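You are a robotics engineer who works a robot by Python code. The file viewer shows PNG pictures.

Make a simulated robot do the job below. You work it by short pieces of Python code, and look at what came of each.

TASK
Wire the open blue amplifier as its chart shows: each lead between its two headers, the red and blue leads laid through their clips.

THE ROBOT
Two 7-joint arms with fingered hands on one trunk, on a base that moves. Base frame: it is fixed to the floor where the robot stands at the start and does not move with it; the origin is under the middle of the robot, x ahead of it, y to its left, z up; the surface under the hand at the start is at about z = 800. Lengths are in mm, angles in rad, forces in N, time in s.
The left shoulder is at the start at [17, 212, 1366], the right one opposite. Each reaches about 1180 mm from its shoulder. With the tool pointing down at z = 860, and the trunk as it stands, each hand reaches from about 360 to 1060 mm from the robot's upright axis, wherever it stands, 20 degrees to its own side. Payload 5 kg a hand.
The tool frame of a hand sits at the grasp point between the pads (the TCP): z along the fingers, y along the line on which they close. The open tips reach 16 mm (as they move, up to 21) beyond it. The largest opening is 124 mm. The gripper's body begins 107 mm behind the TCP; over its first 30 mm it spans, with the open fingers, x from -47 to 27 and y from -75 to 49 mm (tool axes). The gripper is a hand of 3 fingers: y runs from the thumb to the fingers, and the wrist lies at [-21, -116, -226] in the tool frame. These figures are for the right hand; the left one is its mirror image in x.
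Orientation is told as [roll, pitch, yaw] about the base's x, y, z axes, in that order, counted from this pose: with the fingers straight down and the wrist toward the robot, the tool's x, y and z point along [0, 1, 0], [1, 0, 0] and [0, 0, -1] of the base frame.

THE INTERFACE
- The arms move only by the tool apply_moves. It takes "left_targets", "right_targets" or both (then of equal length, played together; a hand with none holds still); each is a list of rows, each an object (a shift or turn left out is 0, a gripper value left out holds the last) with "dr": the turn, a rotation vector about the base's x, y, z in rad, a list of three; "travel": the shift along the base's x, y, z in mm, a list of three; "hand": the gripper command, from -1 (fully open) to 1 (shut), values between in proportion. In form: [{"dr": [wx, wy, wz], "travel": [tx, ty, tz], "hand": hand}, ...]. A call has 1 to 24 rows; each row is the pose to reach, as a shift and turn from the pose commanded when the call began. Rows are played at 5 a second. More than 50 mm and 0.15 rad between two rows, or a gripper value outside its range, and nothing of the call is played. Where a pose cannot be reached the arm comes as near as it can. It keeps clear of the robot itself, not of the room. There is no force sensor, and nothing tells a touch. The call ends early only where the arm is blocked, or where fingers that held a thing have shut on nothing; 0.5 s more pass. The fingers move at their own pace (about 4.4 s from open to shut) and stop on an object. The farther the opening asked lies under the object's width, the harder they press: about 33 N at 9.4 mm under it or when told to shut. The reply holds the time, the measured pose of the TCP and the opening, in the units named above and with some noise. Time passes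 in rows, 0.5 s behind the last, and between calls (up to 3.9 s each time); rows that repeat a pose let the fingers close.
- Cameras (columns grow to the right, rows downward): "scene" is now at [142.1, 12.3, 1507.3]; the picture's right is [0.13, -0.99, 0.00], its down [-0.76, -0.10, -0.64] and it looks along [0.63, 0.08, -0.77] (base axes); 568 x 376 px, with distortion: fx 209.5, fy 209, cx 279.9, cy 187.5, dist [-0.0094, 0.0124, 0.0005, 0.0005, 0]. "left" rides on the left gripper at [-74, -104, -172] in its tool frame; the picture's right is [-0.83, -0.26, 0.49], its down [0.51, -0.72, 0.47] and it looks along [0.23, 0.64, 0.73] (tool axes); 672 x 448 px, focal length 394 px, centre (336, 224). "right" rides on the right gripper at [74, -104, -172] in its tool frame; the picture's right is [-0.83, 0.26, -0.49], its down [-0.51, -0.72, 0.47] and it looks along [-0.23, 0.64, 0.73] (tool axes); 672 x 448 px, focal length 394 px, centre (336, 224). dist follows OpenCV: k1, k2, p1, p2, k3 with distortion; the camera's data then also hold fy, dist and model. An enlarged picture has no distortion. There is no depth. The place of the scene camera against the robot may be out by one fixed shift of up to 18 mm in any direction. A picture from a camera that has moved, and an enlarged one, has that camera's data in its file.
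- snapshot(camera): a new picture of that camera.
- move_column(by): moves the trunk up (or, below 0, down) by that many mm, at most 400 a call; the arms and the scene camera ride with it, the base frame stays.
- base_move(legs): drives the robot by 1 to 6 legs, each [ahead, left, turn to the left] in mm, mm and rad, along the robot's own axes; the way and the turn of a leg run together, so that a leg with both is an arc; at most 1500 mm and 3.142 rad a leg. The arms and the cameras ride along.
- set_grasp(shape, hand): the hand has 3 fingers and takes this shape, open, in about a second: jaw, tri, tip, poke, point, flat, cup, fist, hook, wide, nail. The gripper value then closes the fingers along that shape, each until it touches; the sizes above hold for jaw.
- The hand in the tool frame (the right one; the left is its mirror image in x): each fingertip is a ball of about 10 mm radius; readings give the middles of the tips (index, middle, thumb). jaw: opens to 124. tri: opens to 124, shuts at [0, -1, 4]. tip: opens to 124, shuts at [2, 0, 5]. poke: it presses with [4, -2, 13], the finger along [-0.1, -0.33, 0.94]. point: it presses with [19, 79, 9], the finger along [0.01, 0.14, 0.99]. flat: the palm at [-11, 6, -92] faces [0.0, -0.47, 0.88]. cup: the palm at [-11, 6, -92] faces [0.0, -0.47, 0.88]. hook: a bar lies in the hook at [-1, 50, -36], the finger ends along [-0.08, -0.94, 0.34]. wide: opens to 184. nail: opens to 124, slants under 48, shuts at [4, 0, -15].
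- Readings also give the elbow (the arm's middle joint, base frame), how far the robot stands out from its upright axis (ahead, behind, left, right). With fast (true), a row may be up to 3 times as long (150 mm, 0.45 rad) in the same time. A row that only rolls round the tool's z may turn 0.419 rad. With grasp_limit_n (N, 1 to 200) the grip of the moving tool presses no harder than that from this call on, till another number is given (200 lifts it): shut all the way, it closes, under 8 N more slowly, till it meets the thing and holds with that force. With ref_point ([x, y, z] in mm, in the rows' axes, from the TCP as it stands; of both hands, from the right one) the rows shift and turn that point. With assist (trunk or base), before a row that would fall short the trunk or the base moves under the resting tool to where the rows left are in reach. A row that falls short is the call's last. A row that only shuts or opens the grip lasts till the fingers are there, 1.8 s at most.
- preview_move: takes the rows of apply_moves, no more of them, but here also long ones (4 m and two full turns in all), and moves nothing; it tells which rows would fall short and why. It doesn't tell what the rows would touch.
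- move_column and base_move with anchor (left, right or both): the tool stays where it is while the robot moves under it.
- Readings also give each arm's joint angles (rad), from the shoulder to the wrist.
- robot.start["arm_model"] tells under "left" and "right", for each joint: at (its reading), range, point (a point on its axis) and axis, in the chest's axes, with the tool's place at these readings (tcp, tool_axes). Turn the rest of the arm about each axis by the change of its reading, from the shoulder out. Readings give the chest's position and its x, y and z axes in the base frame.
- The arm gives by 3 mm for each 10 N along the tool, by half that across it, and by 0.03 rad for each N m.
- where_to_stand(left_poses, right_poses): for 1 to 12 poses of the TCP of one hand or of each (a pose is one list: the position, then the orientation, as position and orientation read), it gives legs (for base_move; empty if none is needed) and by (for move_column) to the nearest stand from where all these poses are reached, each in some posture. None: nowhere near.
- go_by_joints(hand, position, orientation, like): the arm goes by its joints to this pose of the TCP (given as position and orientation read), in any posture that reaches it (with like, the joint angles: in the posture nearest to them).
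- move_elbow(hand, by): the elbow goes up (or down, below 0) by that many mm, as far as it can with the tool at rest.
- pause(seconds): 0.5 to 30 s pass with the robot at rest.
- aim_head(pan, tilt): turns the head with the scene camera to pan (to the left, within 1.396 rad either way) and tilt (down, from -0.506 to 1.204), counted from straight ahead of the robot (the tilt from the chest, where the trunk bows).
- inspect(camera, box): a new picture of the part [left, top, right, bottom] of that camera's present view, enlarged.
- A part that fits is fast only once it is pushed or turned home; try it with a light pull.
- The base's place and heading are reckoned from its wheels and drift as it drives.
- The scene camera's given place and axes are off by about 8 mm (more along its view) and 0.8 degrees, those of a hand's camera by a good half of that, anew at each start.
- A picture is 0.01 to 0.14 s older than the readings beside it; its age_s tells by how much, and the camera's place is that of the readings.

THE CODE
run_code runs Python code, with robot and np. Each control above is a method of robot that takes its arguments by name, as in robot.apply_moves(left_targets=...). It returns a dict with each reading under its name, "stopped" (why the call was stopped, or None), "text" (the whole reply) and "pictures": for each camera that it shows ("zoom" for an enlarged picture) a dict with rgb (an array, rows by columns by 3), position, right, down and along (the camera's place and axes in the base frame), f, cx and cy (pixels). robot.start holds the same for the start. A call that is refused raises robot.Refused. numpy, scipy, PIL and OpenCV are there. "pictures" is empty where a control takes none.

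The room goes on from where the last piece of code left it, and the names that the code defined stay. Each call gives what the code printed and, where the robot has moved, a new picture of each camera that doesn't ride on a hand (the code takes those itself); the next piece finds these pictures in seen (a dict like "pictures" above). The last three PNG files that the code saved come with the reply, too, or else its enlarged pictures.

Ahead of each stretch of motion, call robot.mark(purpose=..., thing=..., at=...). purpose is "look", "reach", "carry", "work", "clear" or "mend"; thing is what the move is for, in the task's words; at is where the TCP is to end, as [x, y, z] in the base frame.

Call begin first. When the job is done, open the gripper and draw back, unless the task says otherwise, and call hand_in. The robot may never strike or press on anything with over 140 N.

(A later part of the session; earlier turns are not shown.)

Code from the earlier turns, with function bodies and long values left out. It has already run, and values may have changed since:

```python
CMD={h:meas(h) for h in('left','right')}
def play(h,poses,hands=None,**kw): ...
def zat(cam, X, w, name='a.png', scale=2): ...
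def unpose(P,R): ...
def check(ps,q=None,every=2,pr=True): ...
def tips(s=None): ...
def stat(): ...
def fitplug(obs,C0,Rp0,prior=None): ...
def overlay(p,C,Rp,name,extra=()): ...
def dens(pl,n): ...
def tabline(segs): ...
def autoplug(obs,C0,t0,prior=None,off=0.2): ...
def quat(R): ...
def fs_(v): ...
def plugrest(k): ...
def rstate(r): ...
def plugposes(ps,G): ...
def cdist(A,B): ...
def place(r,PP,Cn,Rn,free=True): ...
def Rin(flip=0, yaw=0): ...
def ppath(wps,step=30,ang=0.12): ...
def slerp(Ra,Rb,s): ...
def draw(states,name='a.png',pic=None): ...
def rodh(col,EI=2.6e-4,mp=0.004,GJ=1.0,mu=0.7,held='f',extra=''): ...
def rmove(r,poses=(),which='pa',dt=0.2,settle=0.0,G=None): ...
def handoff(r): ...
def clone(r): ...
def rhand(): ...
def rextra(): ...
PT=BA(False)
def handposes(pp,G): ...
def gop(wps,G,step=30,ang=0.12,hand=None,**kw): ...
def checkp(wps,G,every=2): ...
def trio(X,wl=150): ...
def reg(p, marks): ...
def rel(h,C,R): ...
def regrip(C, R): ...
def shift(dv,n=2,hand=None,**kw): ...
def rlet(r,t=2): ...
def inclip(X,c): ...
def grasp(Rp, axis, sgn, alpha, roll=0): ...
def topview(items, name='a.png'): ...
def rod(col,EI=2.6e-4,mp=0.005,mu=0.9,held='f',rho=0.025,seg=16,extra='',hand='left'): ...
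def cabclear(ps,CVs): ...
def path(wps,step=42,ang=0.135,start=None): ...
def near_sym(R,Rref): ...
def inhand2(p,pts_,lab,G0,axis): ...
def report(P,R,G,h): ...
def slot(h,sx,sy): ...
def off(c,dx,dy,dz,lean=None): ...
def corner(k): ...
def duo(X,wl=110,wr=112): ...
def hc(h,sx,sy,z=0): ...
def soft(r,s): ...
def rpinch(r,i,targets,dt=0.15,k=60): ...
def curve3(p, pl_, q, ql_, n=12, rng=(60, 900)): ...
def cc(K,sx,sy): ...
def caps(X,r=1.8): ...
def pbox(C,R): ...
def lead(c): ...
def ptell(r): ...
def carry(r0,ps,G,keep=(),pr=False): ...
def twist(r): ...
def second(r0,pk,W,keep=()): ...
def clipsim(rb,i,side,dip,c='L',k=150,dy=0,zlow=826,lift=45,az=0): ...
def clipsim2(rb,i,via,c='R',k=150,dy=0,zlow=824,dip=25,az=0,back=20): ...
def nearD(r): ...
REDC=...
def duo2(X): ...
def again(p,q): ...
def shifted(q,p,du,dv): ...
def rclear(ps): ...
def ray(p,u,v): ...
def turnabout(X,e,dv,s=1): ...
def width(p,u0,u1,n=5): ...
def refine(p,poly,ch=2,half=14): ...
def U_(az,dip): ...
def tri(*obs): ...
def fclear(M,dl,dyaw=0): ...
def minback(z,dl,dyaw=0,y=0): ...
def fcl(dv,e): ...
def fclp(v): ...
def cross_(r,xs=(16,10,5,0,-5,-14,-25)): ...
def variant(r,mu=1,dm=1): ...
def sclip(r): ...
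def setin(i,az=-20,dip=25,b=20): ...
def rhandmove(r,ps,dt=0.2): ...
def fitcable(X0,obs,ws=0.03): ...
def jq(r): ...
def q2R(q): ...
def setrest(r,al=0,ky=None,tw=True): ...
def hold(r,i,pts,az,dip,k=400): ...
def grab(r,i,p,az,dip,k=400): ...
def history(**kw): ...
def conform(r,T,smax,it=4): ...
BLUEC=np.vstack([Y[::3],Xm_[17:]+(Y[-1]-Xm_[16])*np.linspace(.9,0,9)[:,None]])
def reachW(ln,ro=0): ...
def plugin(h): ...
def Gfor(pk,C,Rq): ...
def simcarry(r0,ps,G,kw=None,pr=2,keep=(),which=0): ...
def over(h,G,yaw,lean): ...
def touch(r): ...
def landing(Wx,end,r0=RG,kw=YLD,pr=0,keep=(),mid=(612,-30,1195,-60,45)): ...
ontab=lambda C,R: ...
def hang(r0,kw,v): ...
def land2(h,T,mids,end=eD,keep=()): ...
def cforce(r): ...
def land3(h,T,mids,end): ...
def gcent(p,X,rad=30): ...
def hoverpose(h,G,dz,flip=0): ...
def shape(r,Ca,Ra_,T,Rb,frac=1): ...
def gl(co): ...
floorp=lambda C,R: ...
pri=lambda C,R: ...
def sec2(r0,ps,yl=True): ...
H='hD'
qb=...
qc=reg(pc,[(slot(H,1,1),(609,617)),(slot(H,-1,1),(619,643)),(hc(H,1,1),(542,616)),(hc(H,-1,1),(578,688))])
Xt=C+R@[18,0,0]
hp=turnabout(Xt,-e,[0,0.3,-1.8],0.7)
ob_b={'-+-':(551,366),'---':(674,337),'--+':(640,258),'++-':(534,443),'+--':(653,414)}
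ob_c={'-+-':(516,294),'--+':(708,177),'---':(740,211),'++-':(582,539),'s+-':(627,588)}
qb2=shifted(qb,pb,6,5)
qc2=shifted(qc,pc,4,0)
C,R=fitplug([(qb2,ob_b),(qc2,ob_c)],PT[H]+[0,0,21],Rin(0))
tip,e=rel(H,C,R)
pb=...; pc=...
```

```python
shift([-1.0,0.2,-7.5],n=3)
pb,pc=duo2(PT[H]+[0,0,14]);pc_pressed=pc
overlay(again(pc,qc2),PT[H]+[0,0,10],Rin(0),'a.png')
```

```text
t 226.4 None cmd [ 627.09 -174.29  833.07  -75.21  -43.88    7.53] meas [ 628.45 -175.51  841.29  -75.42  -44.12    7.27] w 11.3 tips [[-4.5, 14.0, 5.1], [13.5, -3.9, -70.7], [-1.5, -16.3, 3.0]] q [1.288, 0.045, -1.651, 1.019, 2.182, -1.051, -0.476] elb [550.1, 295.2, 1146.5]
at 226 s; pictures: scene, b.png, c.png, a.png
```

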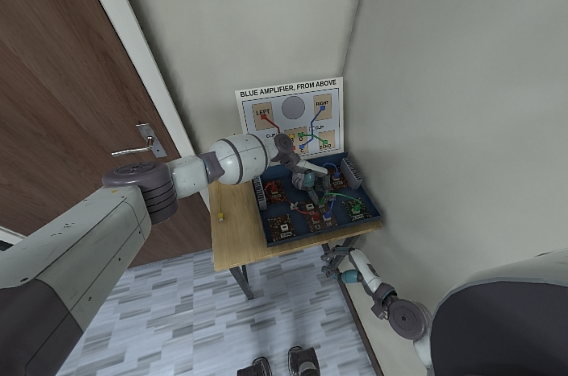

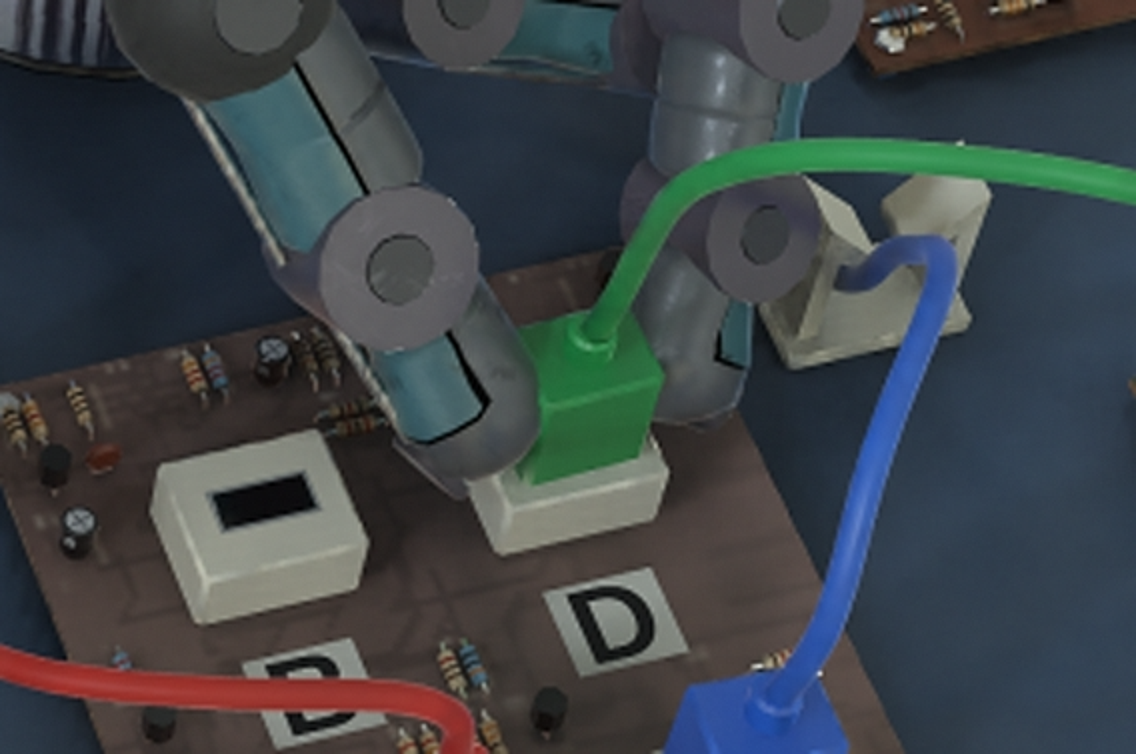

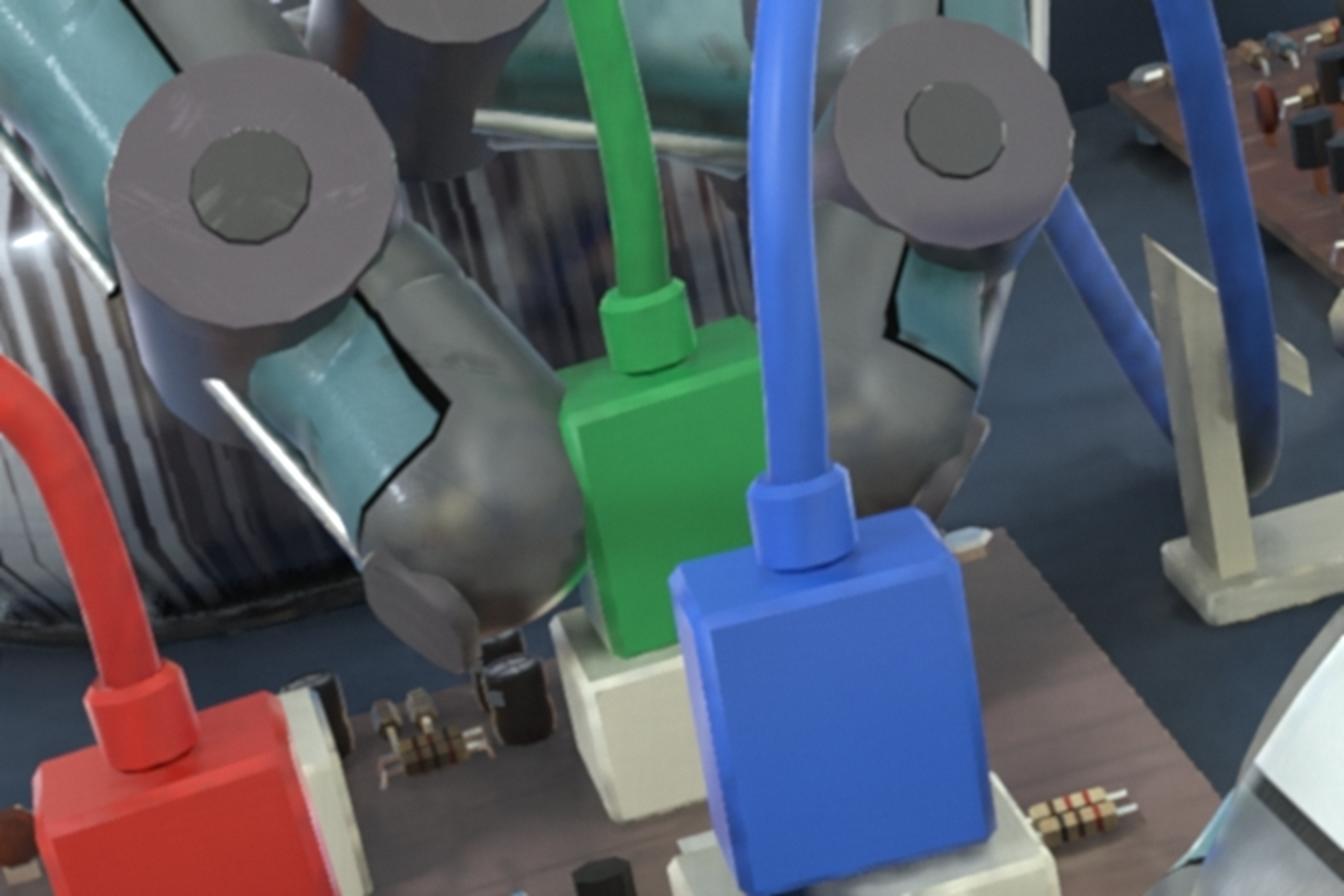

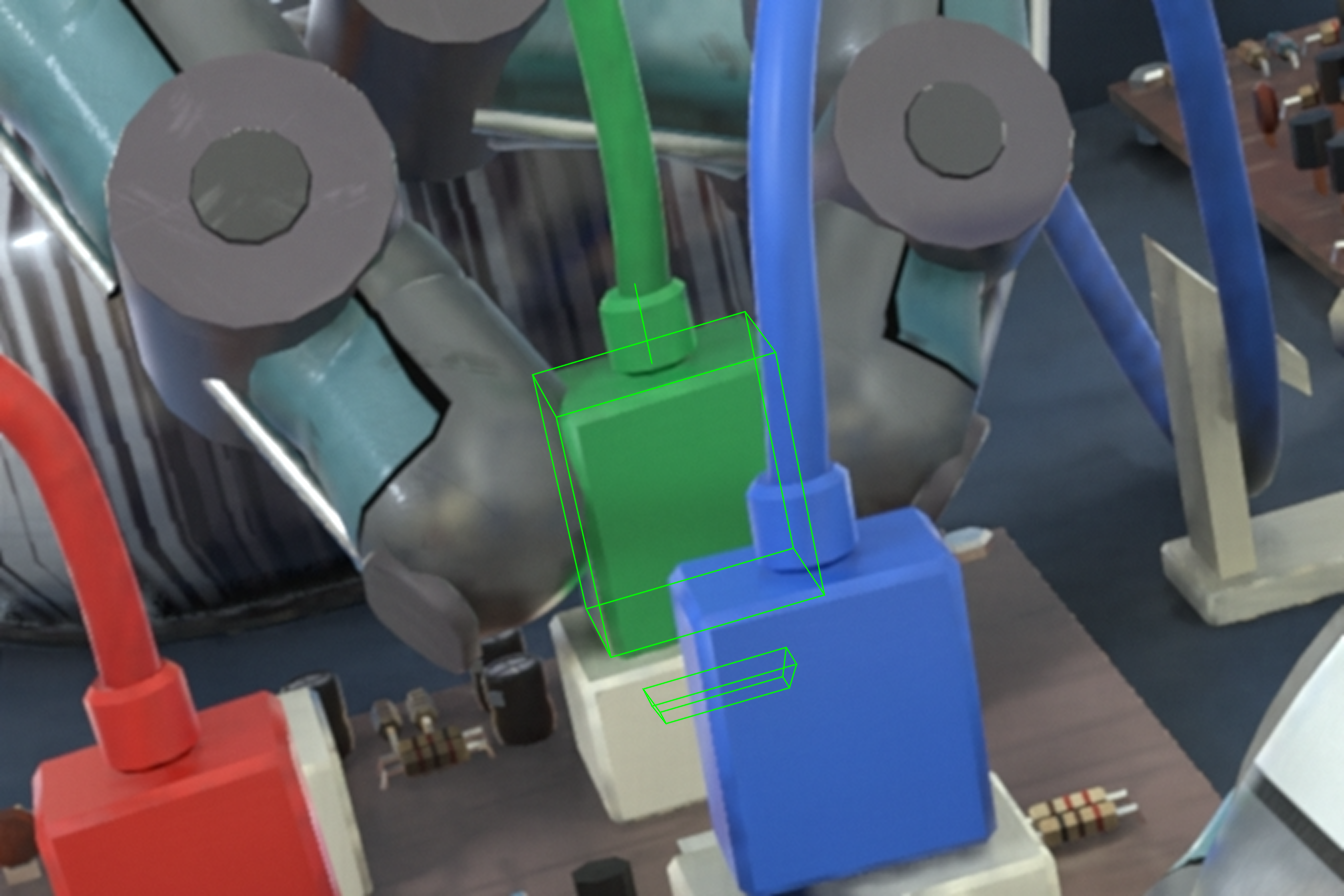

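```python
robot.mark(purpose='work',thing='light pull on the green plug in header D',at=[float(v) for v in CMD['left'][0]+[1.3,0,8.5]])
shift([1.3,-0.5,8.5],n=2)
pb,pc=duo2(PT[H]+[0,0,14]);pc_pull=pc
overlay(again(pc,qc2),PT[H]+[0,0,10],Rin(0),'a.png')
```

```text
t 227.1 None cmd [ 628.39 -174.79  841.57  -75.21  -43.88    7.53] meas [ 628.65 -176.    842.2   -75.08  -44.14    7.76] w 10.8 tips [[-4.5, 14.0, 5.1], [13.5, -3.9, -70.7], [-0.6, -16.5, 3.3]] q [1.299, 0.047, -1.669, 1.03, 2.192, -1.042, -0.471] elb [551.1, 301.5, 1156.1]
at 227 s; pictures: scene, b.png, c.png, a.png
```

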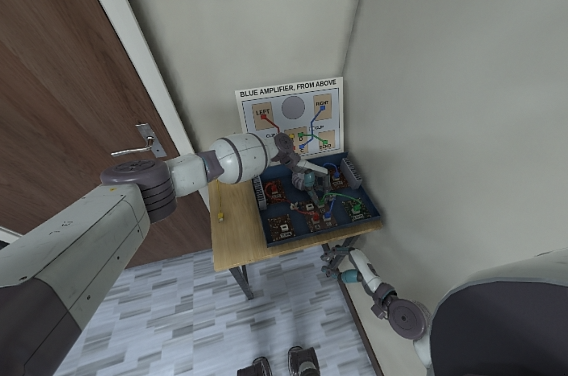

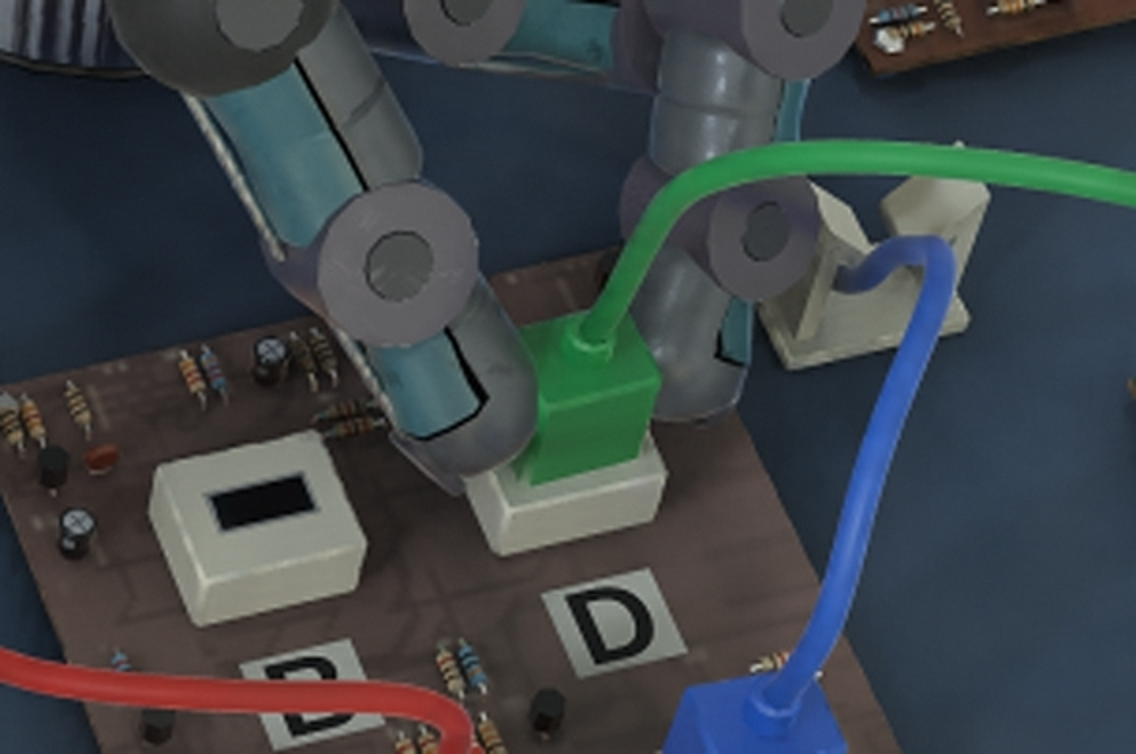

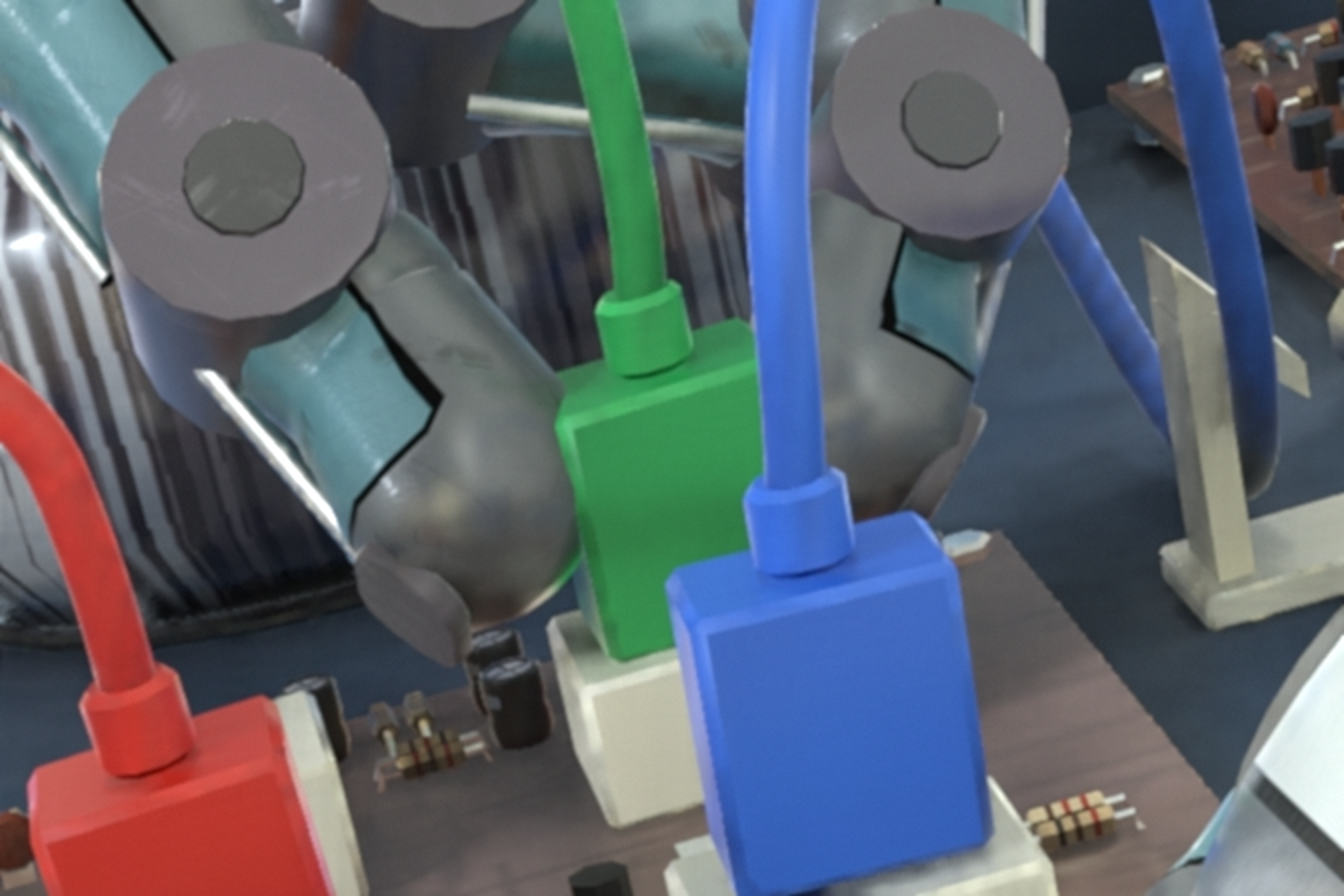

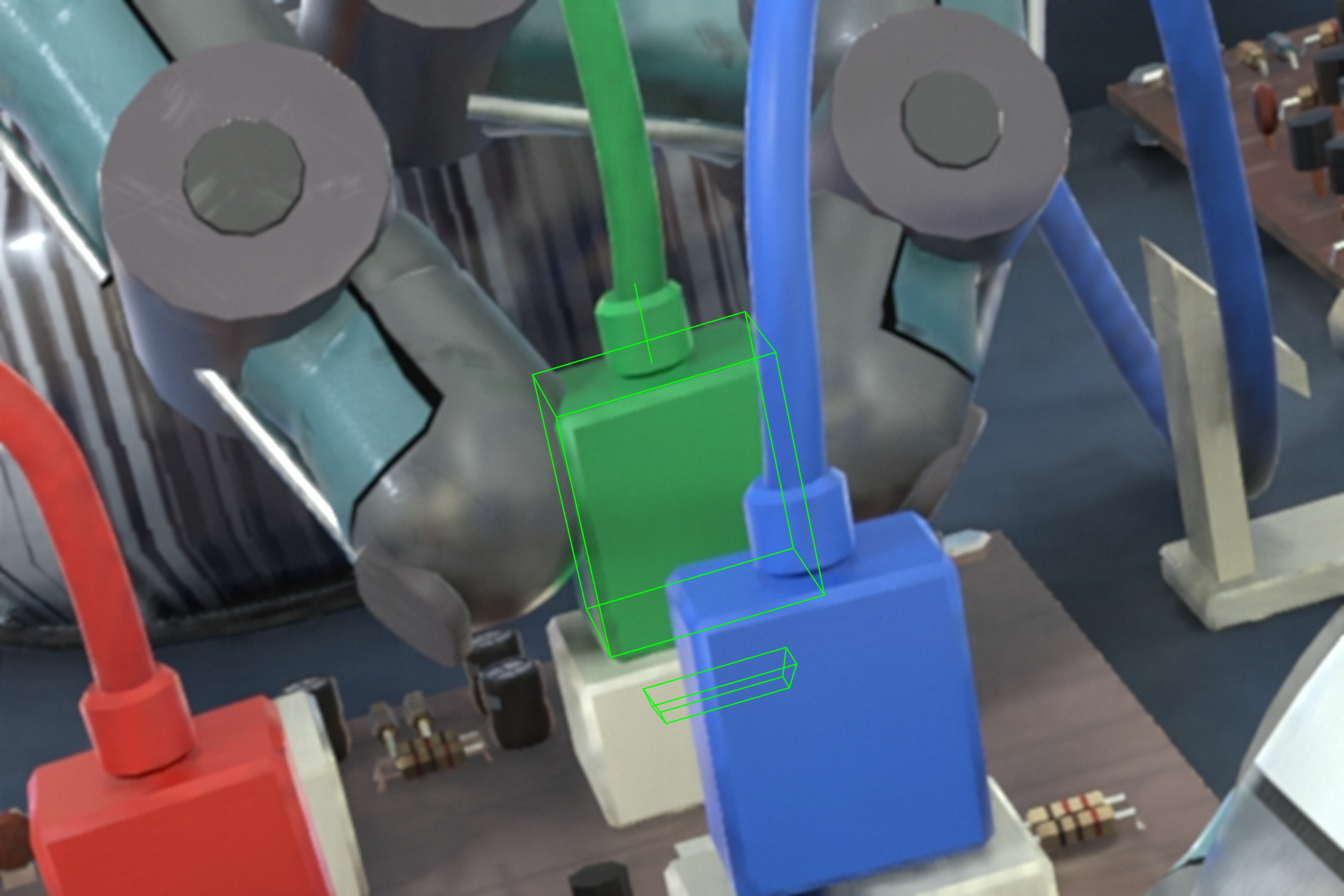

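```python
P,R_=CMD['left'];p1=(P+[0,0.5,-2.5],R_)
robot.mark(purpose='clear',thing='let go of the green plug in header D',at=[float(v) for v in p1[0]])
play('left',[p1,p1],[None,0.63]);stat()
pb,pc=duo2(PT[H]+[0,0,14]);pc_rel=pc
overlay(again(pc,qc2),PT[H]+[0,0,10],Rin(0),'a.png')
```

```text
t 228.8 None cmd [ 628.39 -174.29  839.07  -75.21  -43.88    7.53] meas [ 629.15 -174.8   840.69  -75.1   -44.03    7.74] w 23.4 tips [[-2.5, 20.9, 4.6], [12.6, -4.0, -62.4], [-0.6, -23.2, 4.0]] q [1.295, 0.045, -1.667, 1.023, 2.192, -1.044, -0.476] elb [552.6, 297.2, 1153.5]
at 229 s; pictures: scene, b.png, c.png, a.png
```

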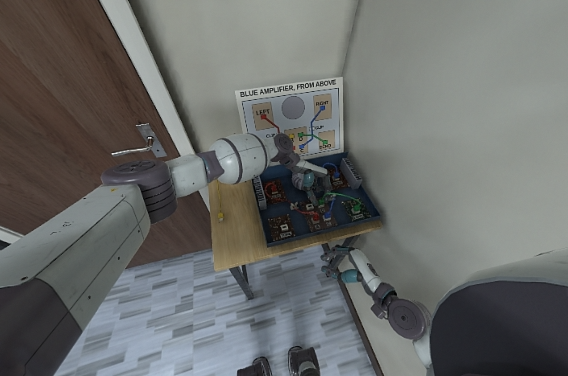

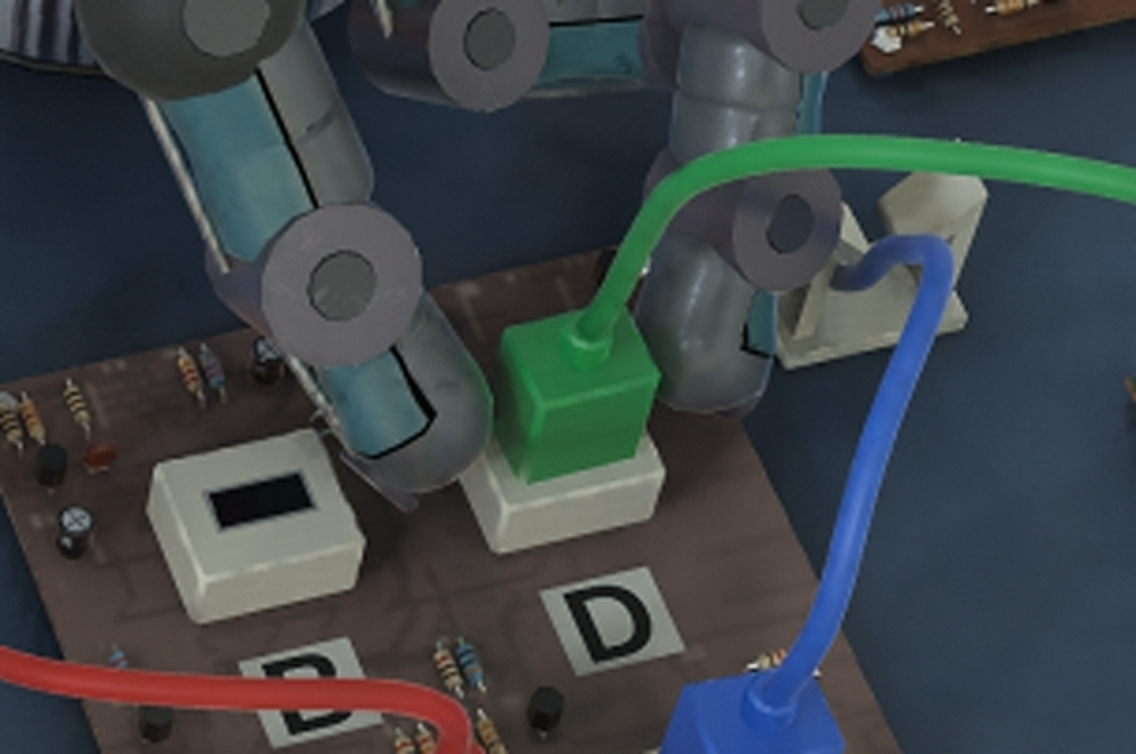

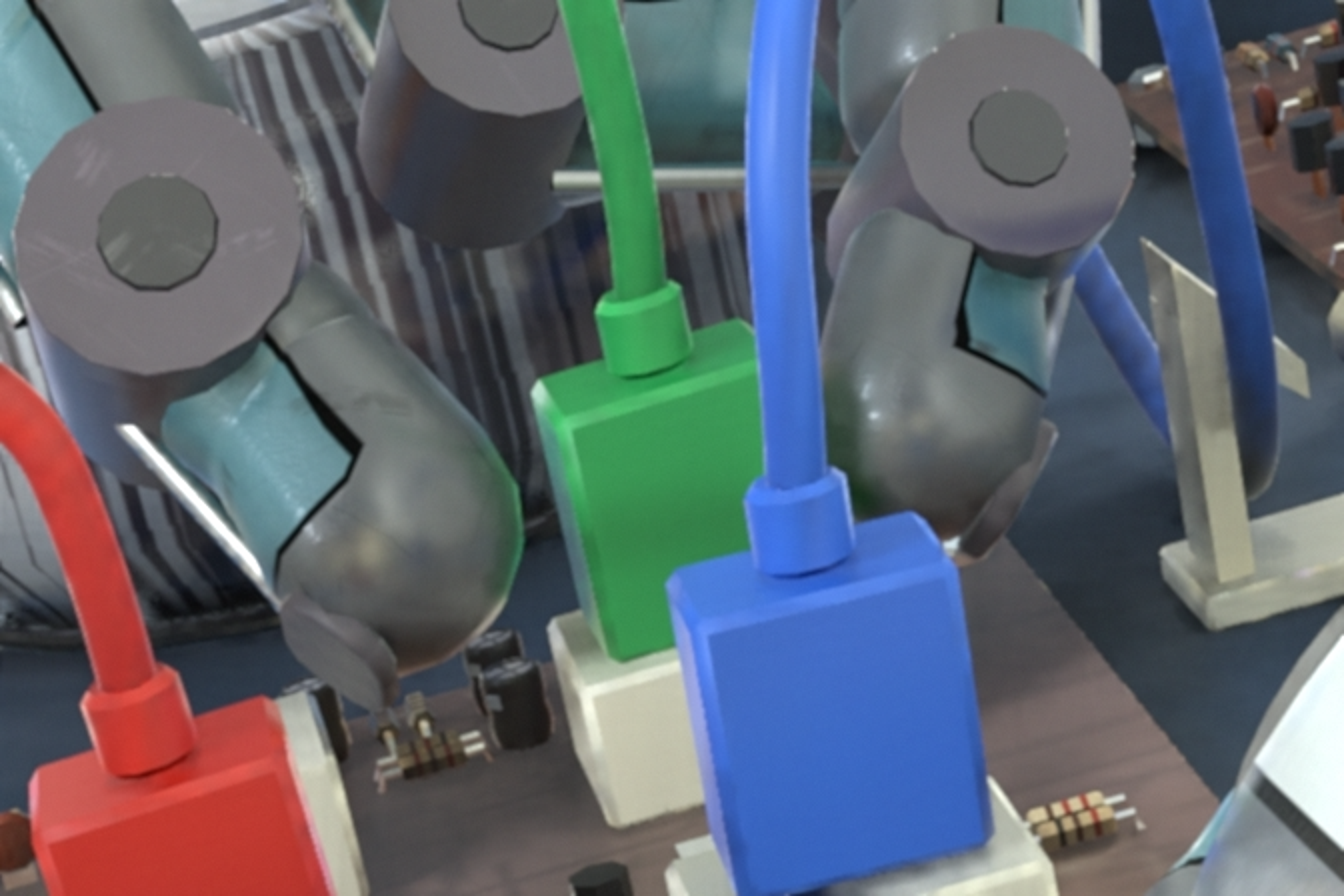

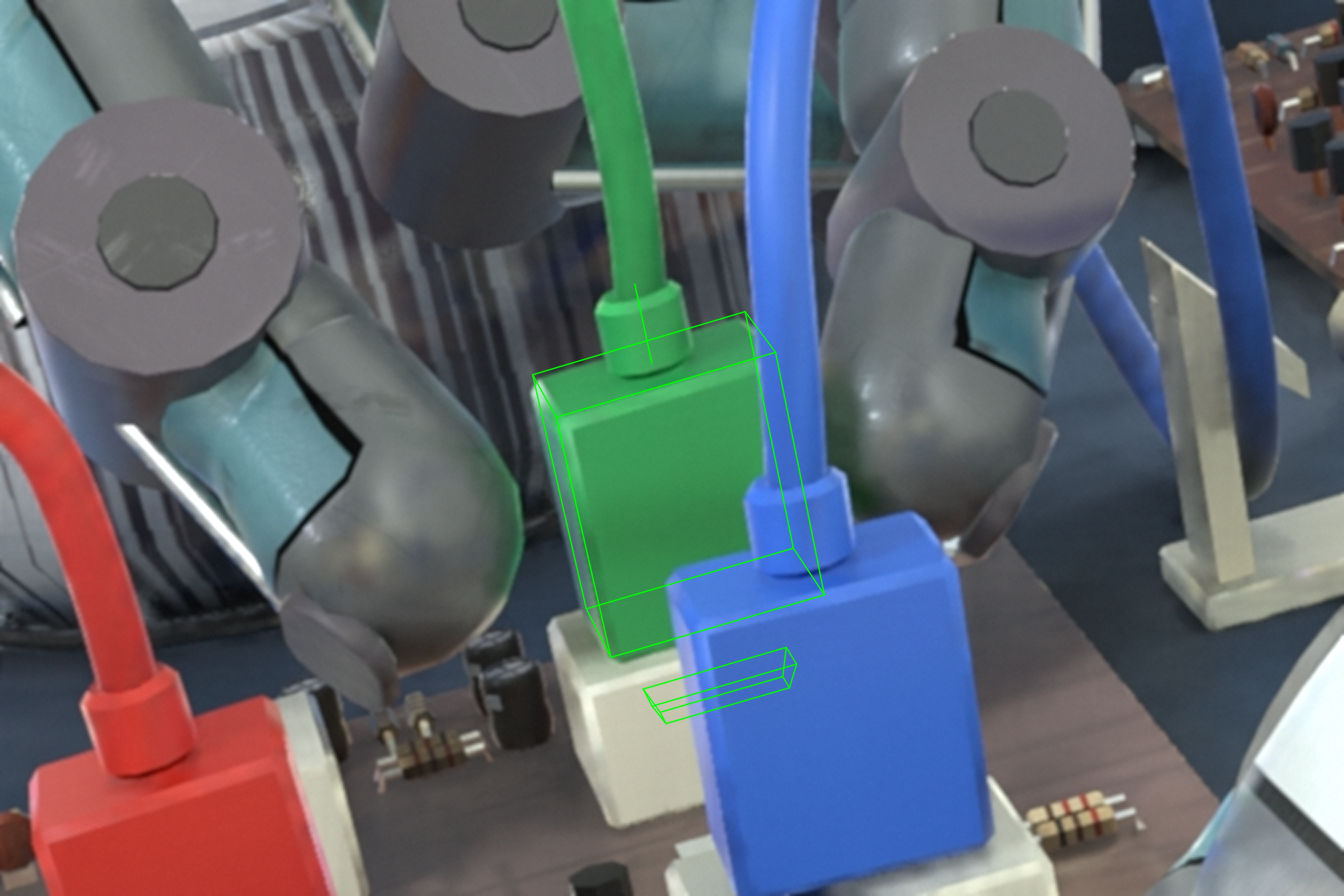

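```python
pa=zat('scene',np.array([620,-190,850.]),110,'a.png')
pr=zat('right',np.array([600,-215,880.]),260,'b.png')
pL=zat('right',PT['hLEFT']+[0,0,10],112,'c.png')
```

```text
at 229 s; pictures: a.png, b.png, c.png
```

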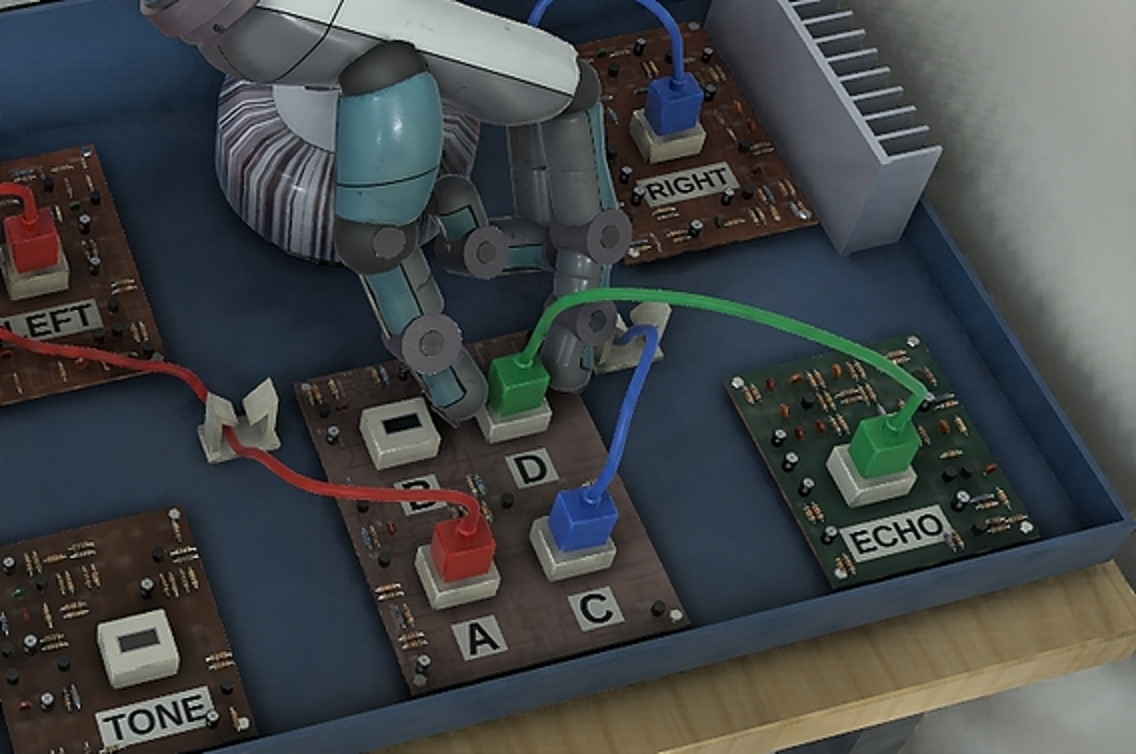

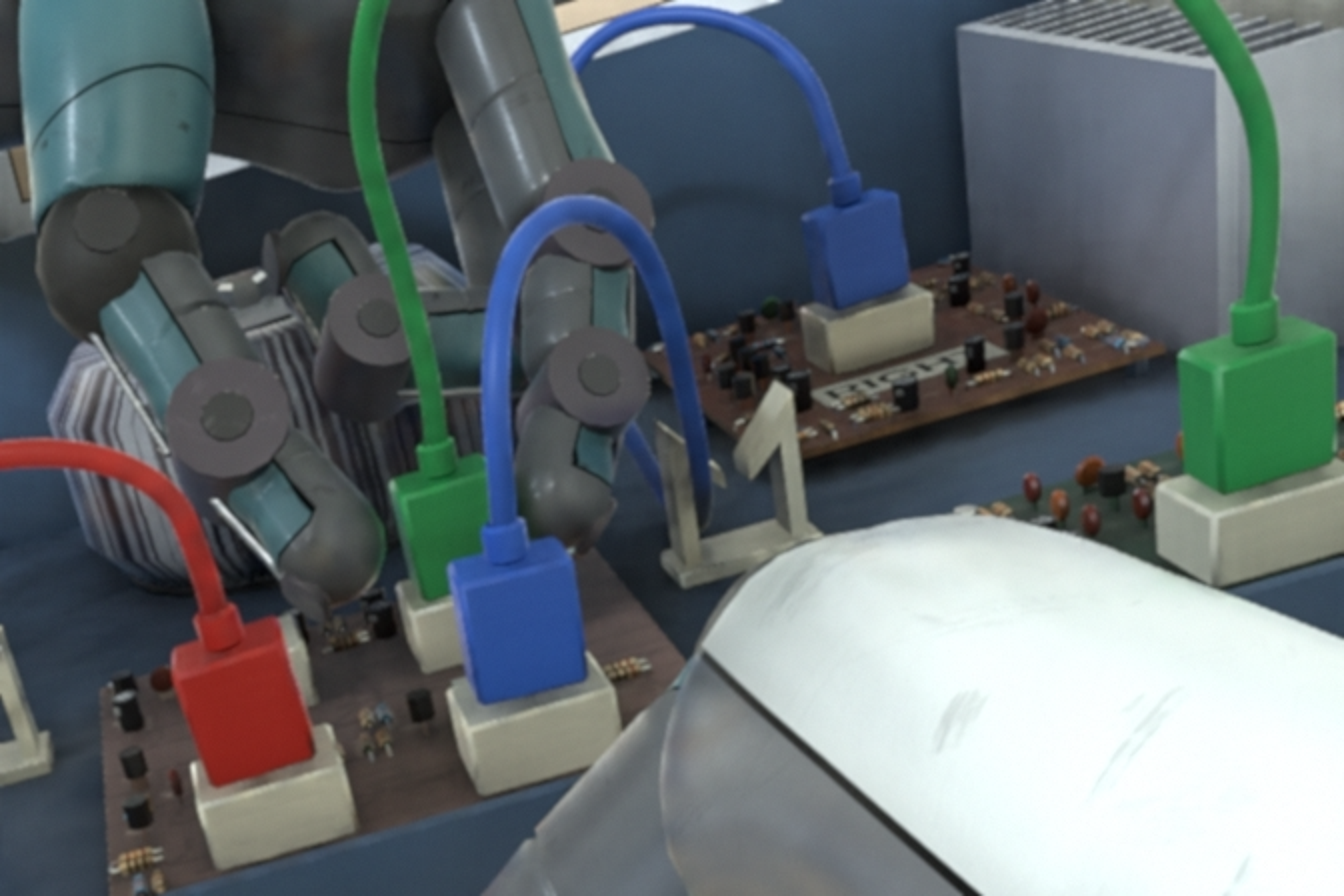

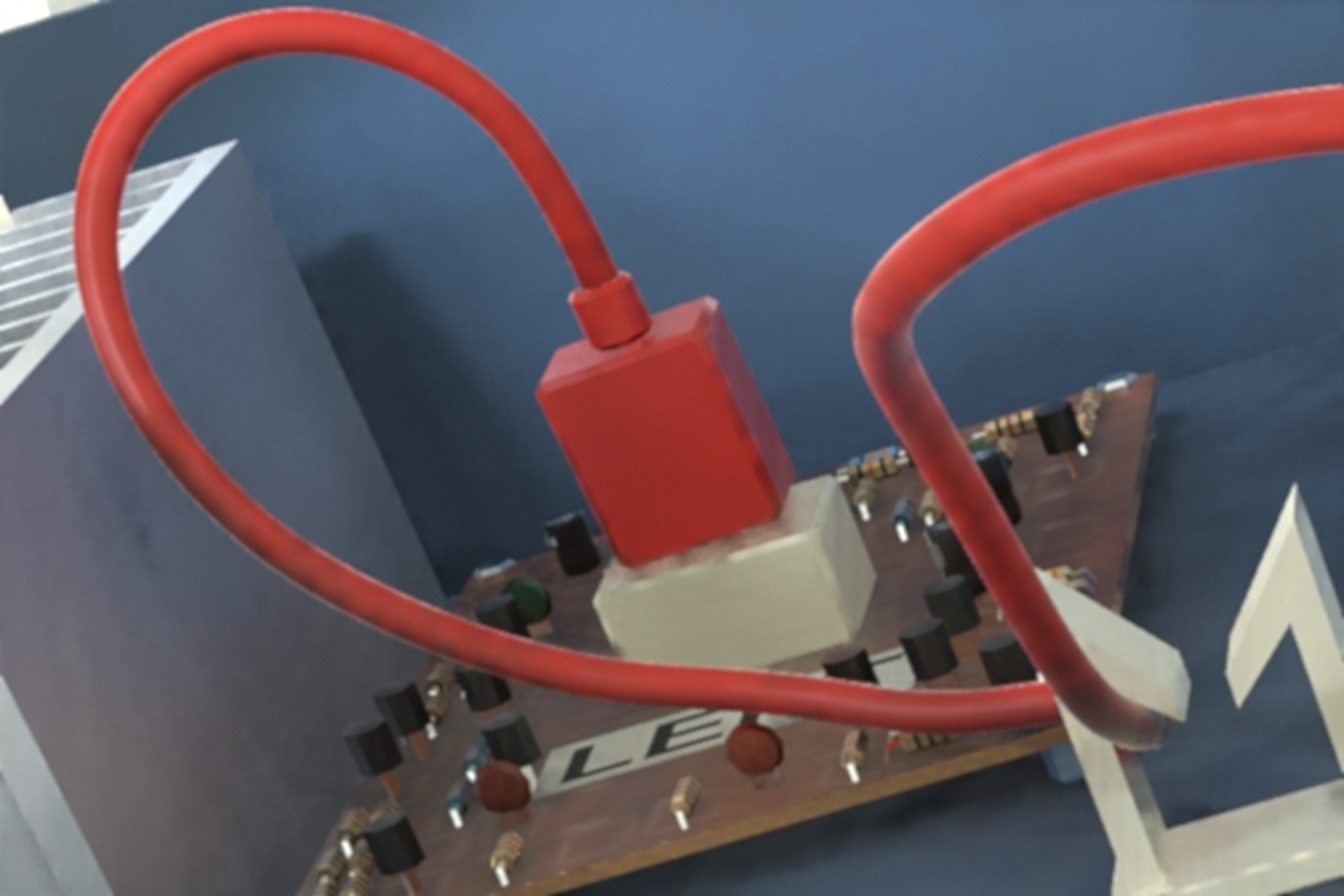

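```python
qL=reg(pL,[(hc('hLEFT',-1,1),(591,600)),(hc('hLEFT',-1,-1),(816,527)),(hc('hLEFT',1,-1),(834,474))])
overlay(qL,PT['hLEFT']+[0,0,9.7],Rin(0),'a.png')
pR=zat('right',PT['hRIGHT']+[0,0,10],112,'b.png')
pE=zat('right',PT['hECHO']+[0,0,14],112,'c.png')
```

```text
right reg [ 0.2  -0.29  0.23  0.46  0.47  0.59] res [ 1.33 -1.82 -1.48  2.02  0.23 -0.31]
at 229 s; pictures: a.png, b.png, c.png
```

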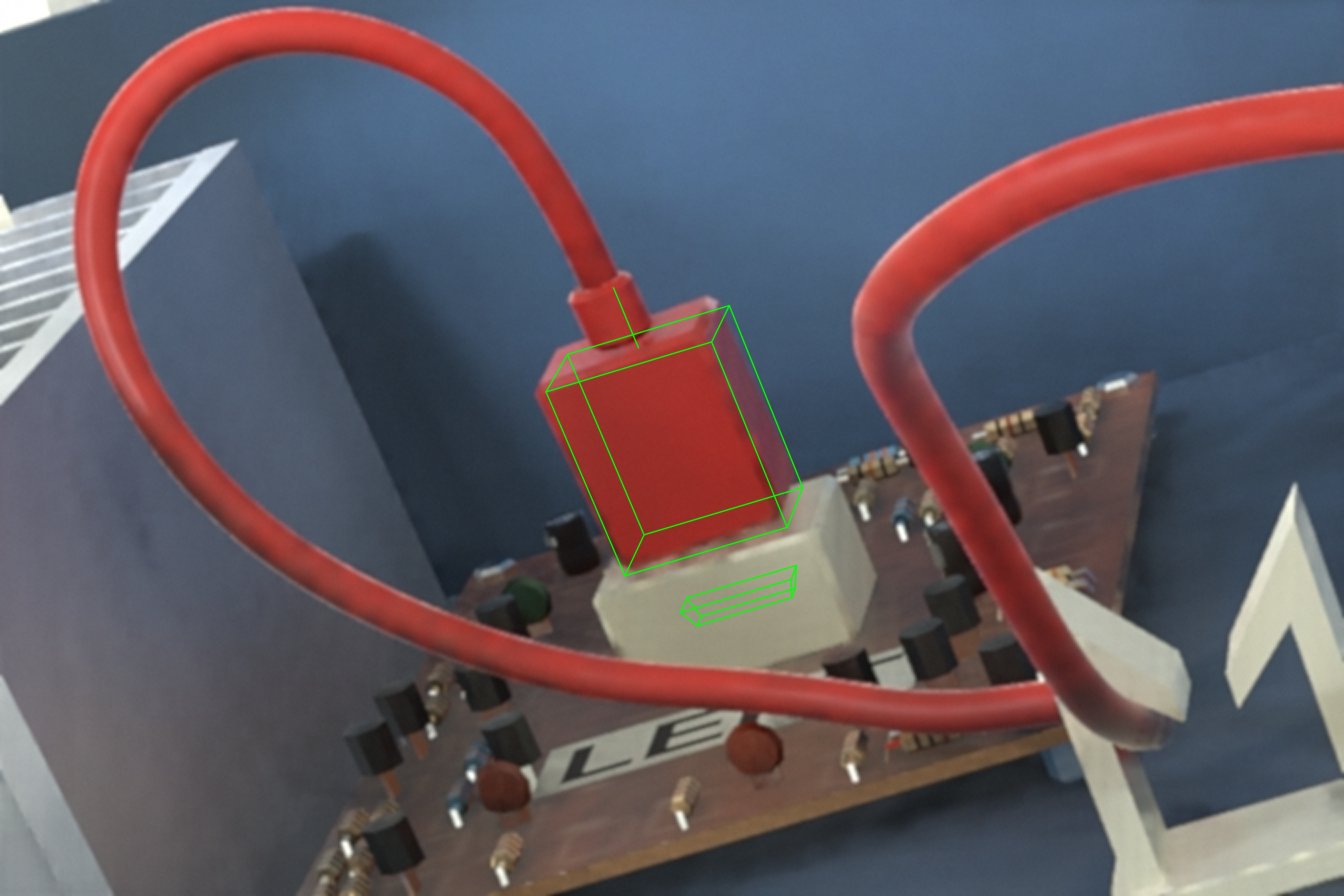

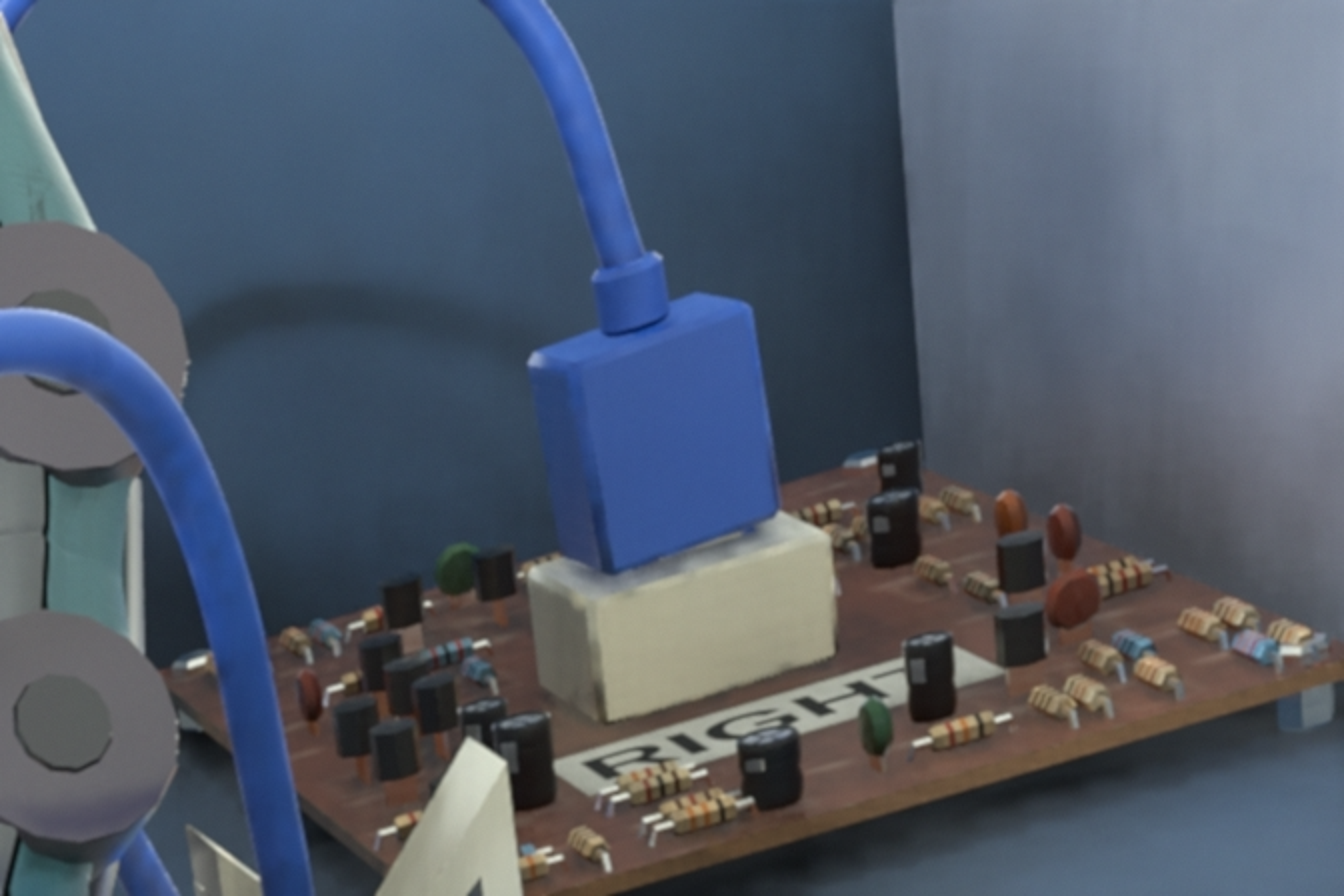

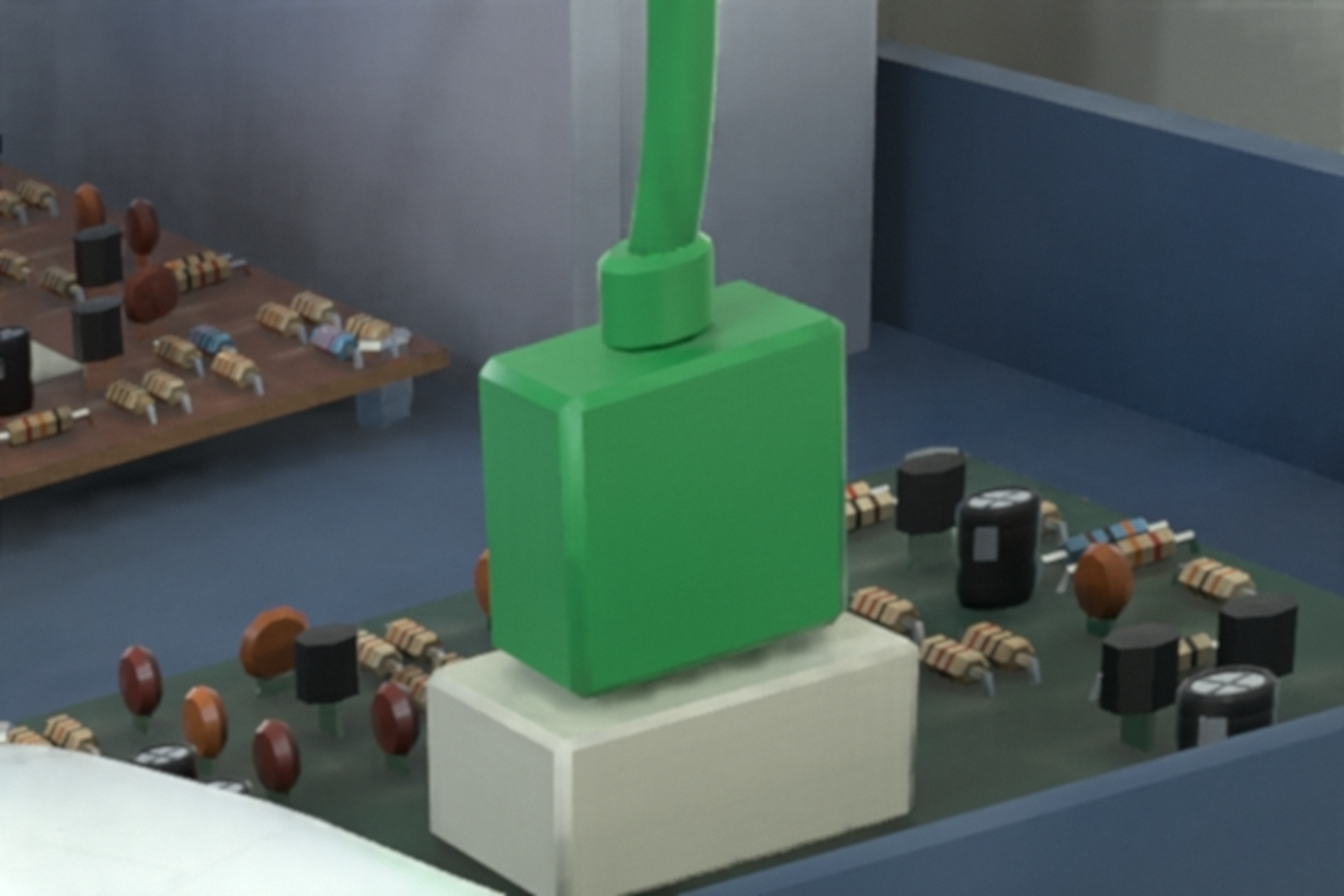

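```python
pr2=zat('right',np.array([620,-150,890.]),400,'a.png')
pa2=zat('scene',np.array([660,-60,850.]),90,'b.png')
print(np.array(REDC).round());print(np.array(BLUEC).round())
```

```text
[[ 566. -133.  850.]
 [ 566. -130.  868.]
 [ 564. -116.  884.]
 [ 566.  -98.  887.]
 [ 573.  -82.  885.]
 [ 589.  -69.  876.]
 [ 602.  -66.  867.]
 [ 620.  -67.  843.]
 [ 638.  -69.  828.]
 [ 655.  -62.  824.]
 [ 682.  -39.  822.]
 [ 684.  -25.  827.]
 [ 690.    3.  841.]
 [ 701.   22.  864.]
 [ 717.   15.  888.]
 [ 723.    2.  889.]
 [ 732.  -13.  868.]
 [ 732.  -14.  850.]]
[[ 567. -179.  859.]
 [ 566. -181.  871.]
 [ 569. -182.  881.]
 [ 577. -187.  888.]
 [ 587. -195.  892.]
 [ 598. -204.  890.]
 [ 608. -211.  884.]
 [ 616. -216.  874.]
 [ 625. -219.  862.]
 [ 633. -221.  849.]
 [ 639. -223.  837.]
 [ 643. -223.  827.]
 [ 653. -221.  823.]
 [ 664. -220.  823.]
 [ 674. -220.  824.]
 [ 685. -220.  827.]
 [ 696. -219.  831.]
 [ 707. -219.  837.]
 [ 718. -218.  843.]
 [ 729. -218.  847.]
 [ 745. -219.  861.]
 [ 753. -222.  874.]
 [ 758. -229.  888.]
 [ 758. -240.  897.]
 [ 752. -255.  898.]
 [ 748. -268.  893.]
 [ 743. -279.  883.]
 [ 741. -284.  869.]
 [ 740. -284.  853.]]
at 229 s; pictures: a.png, b.png
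```

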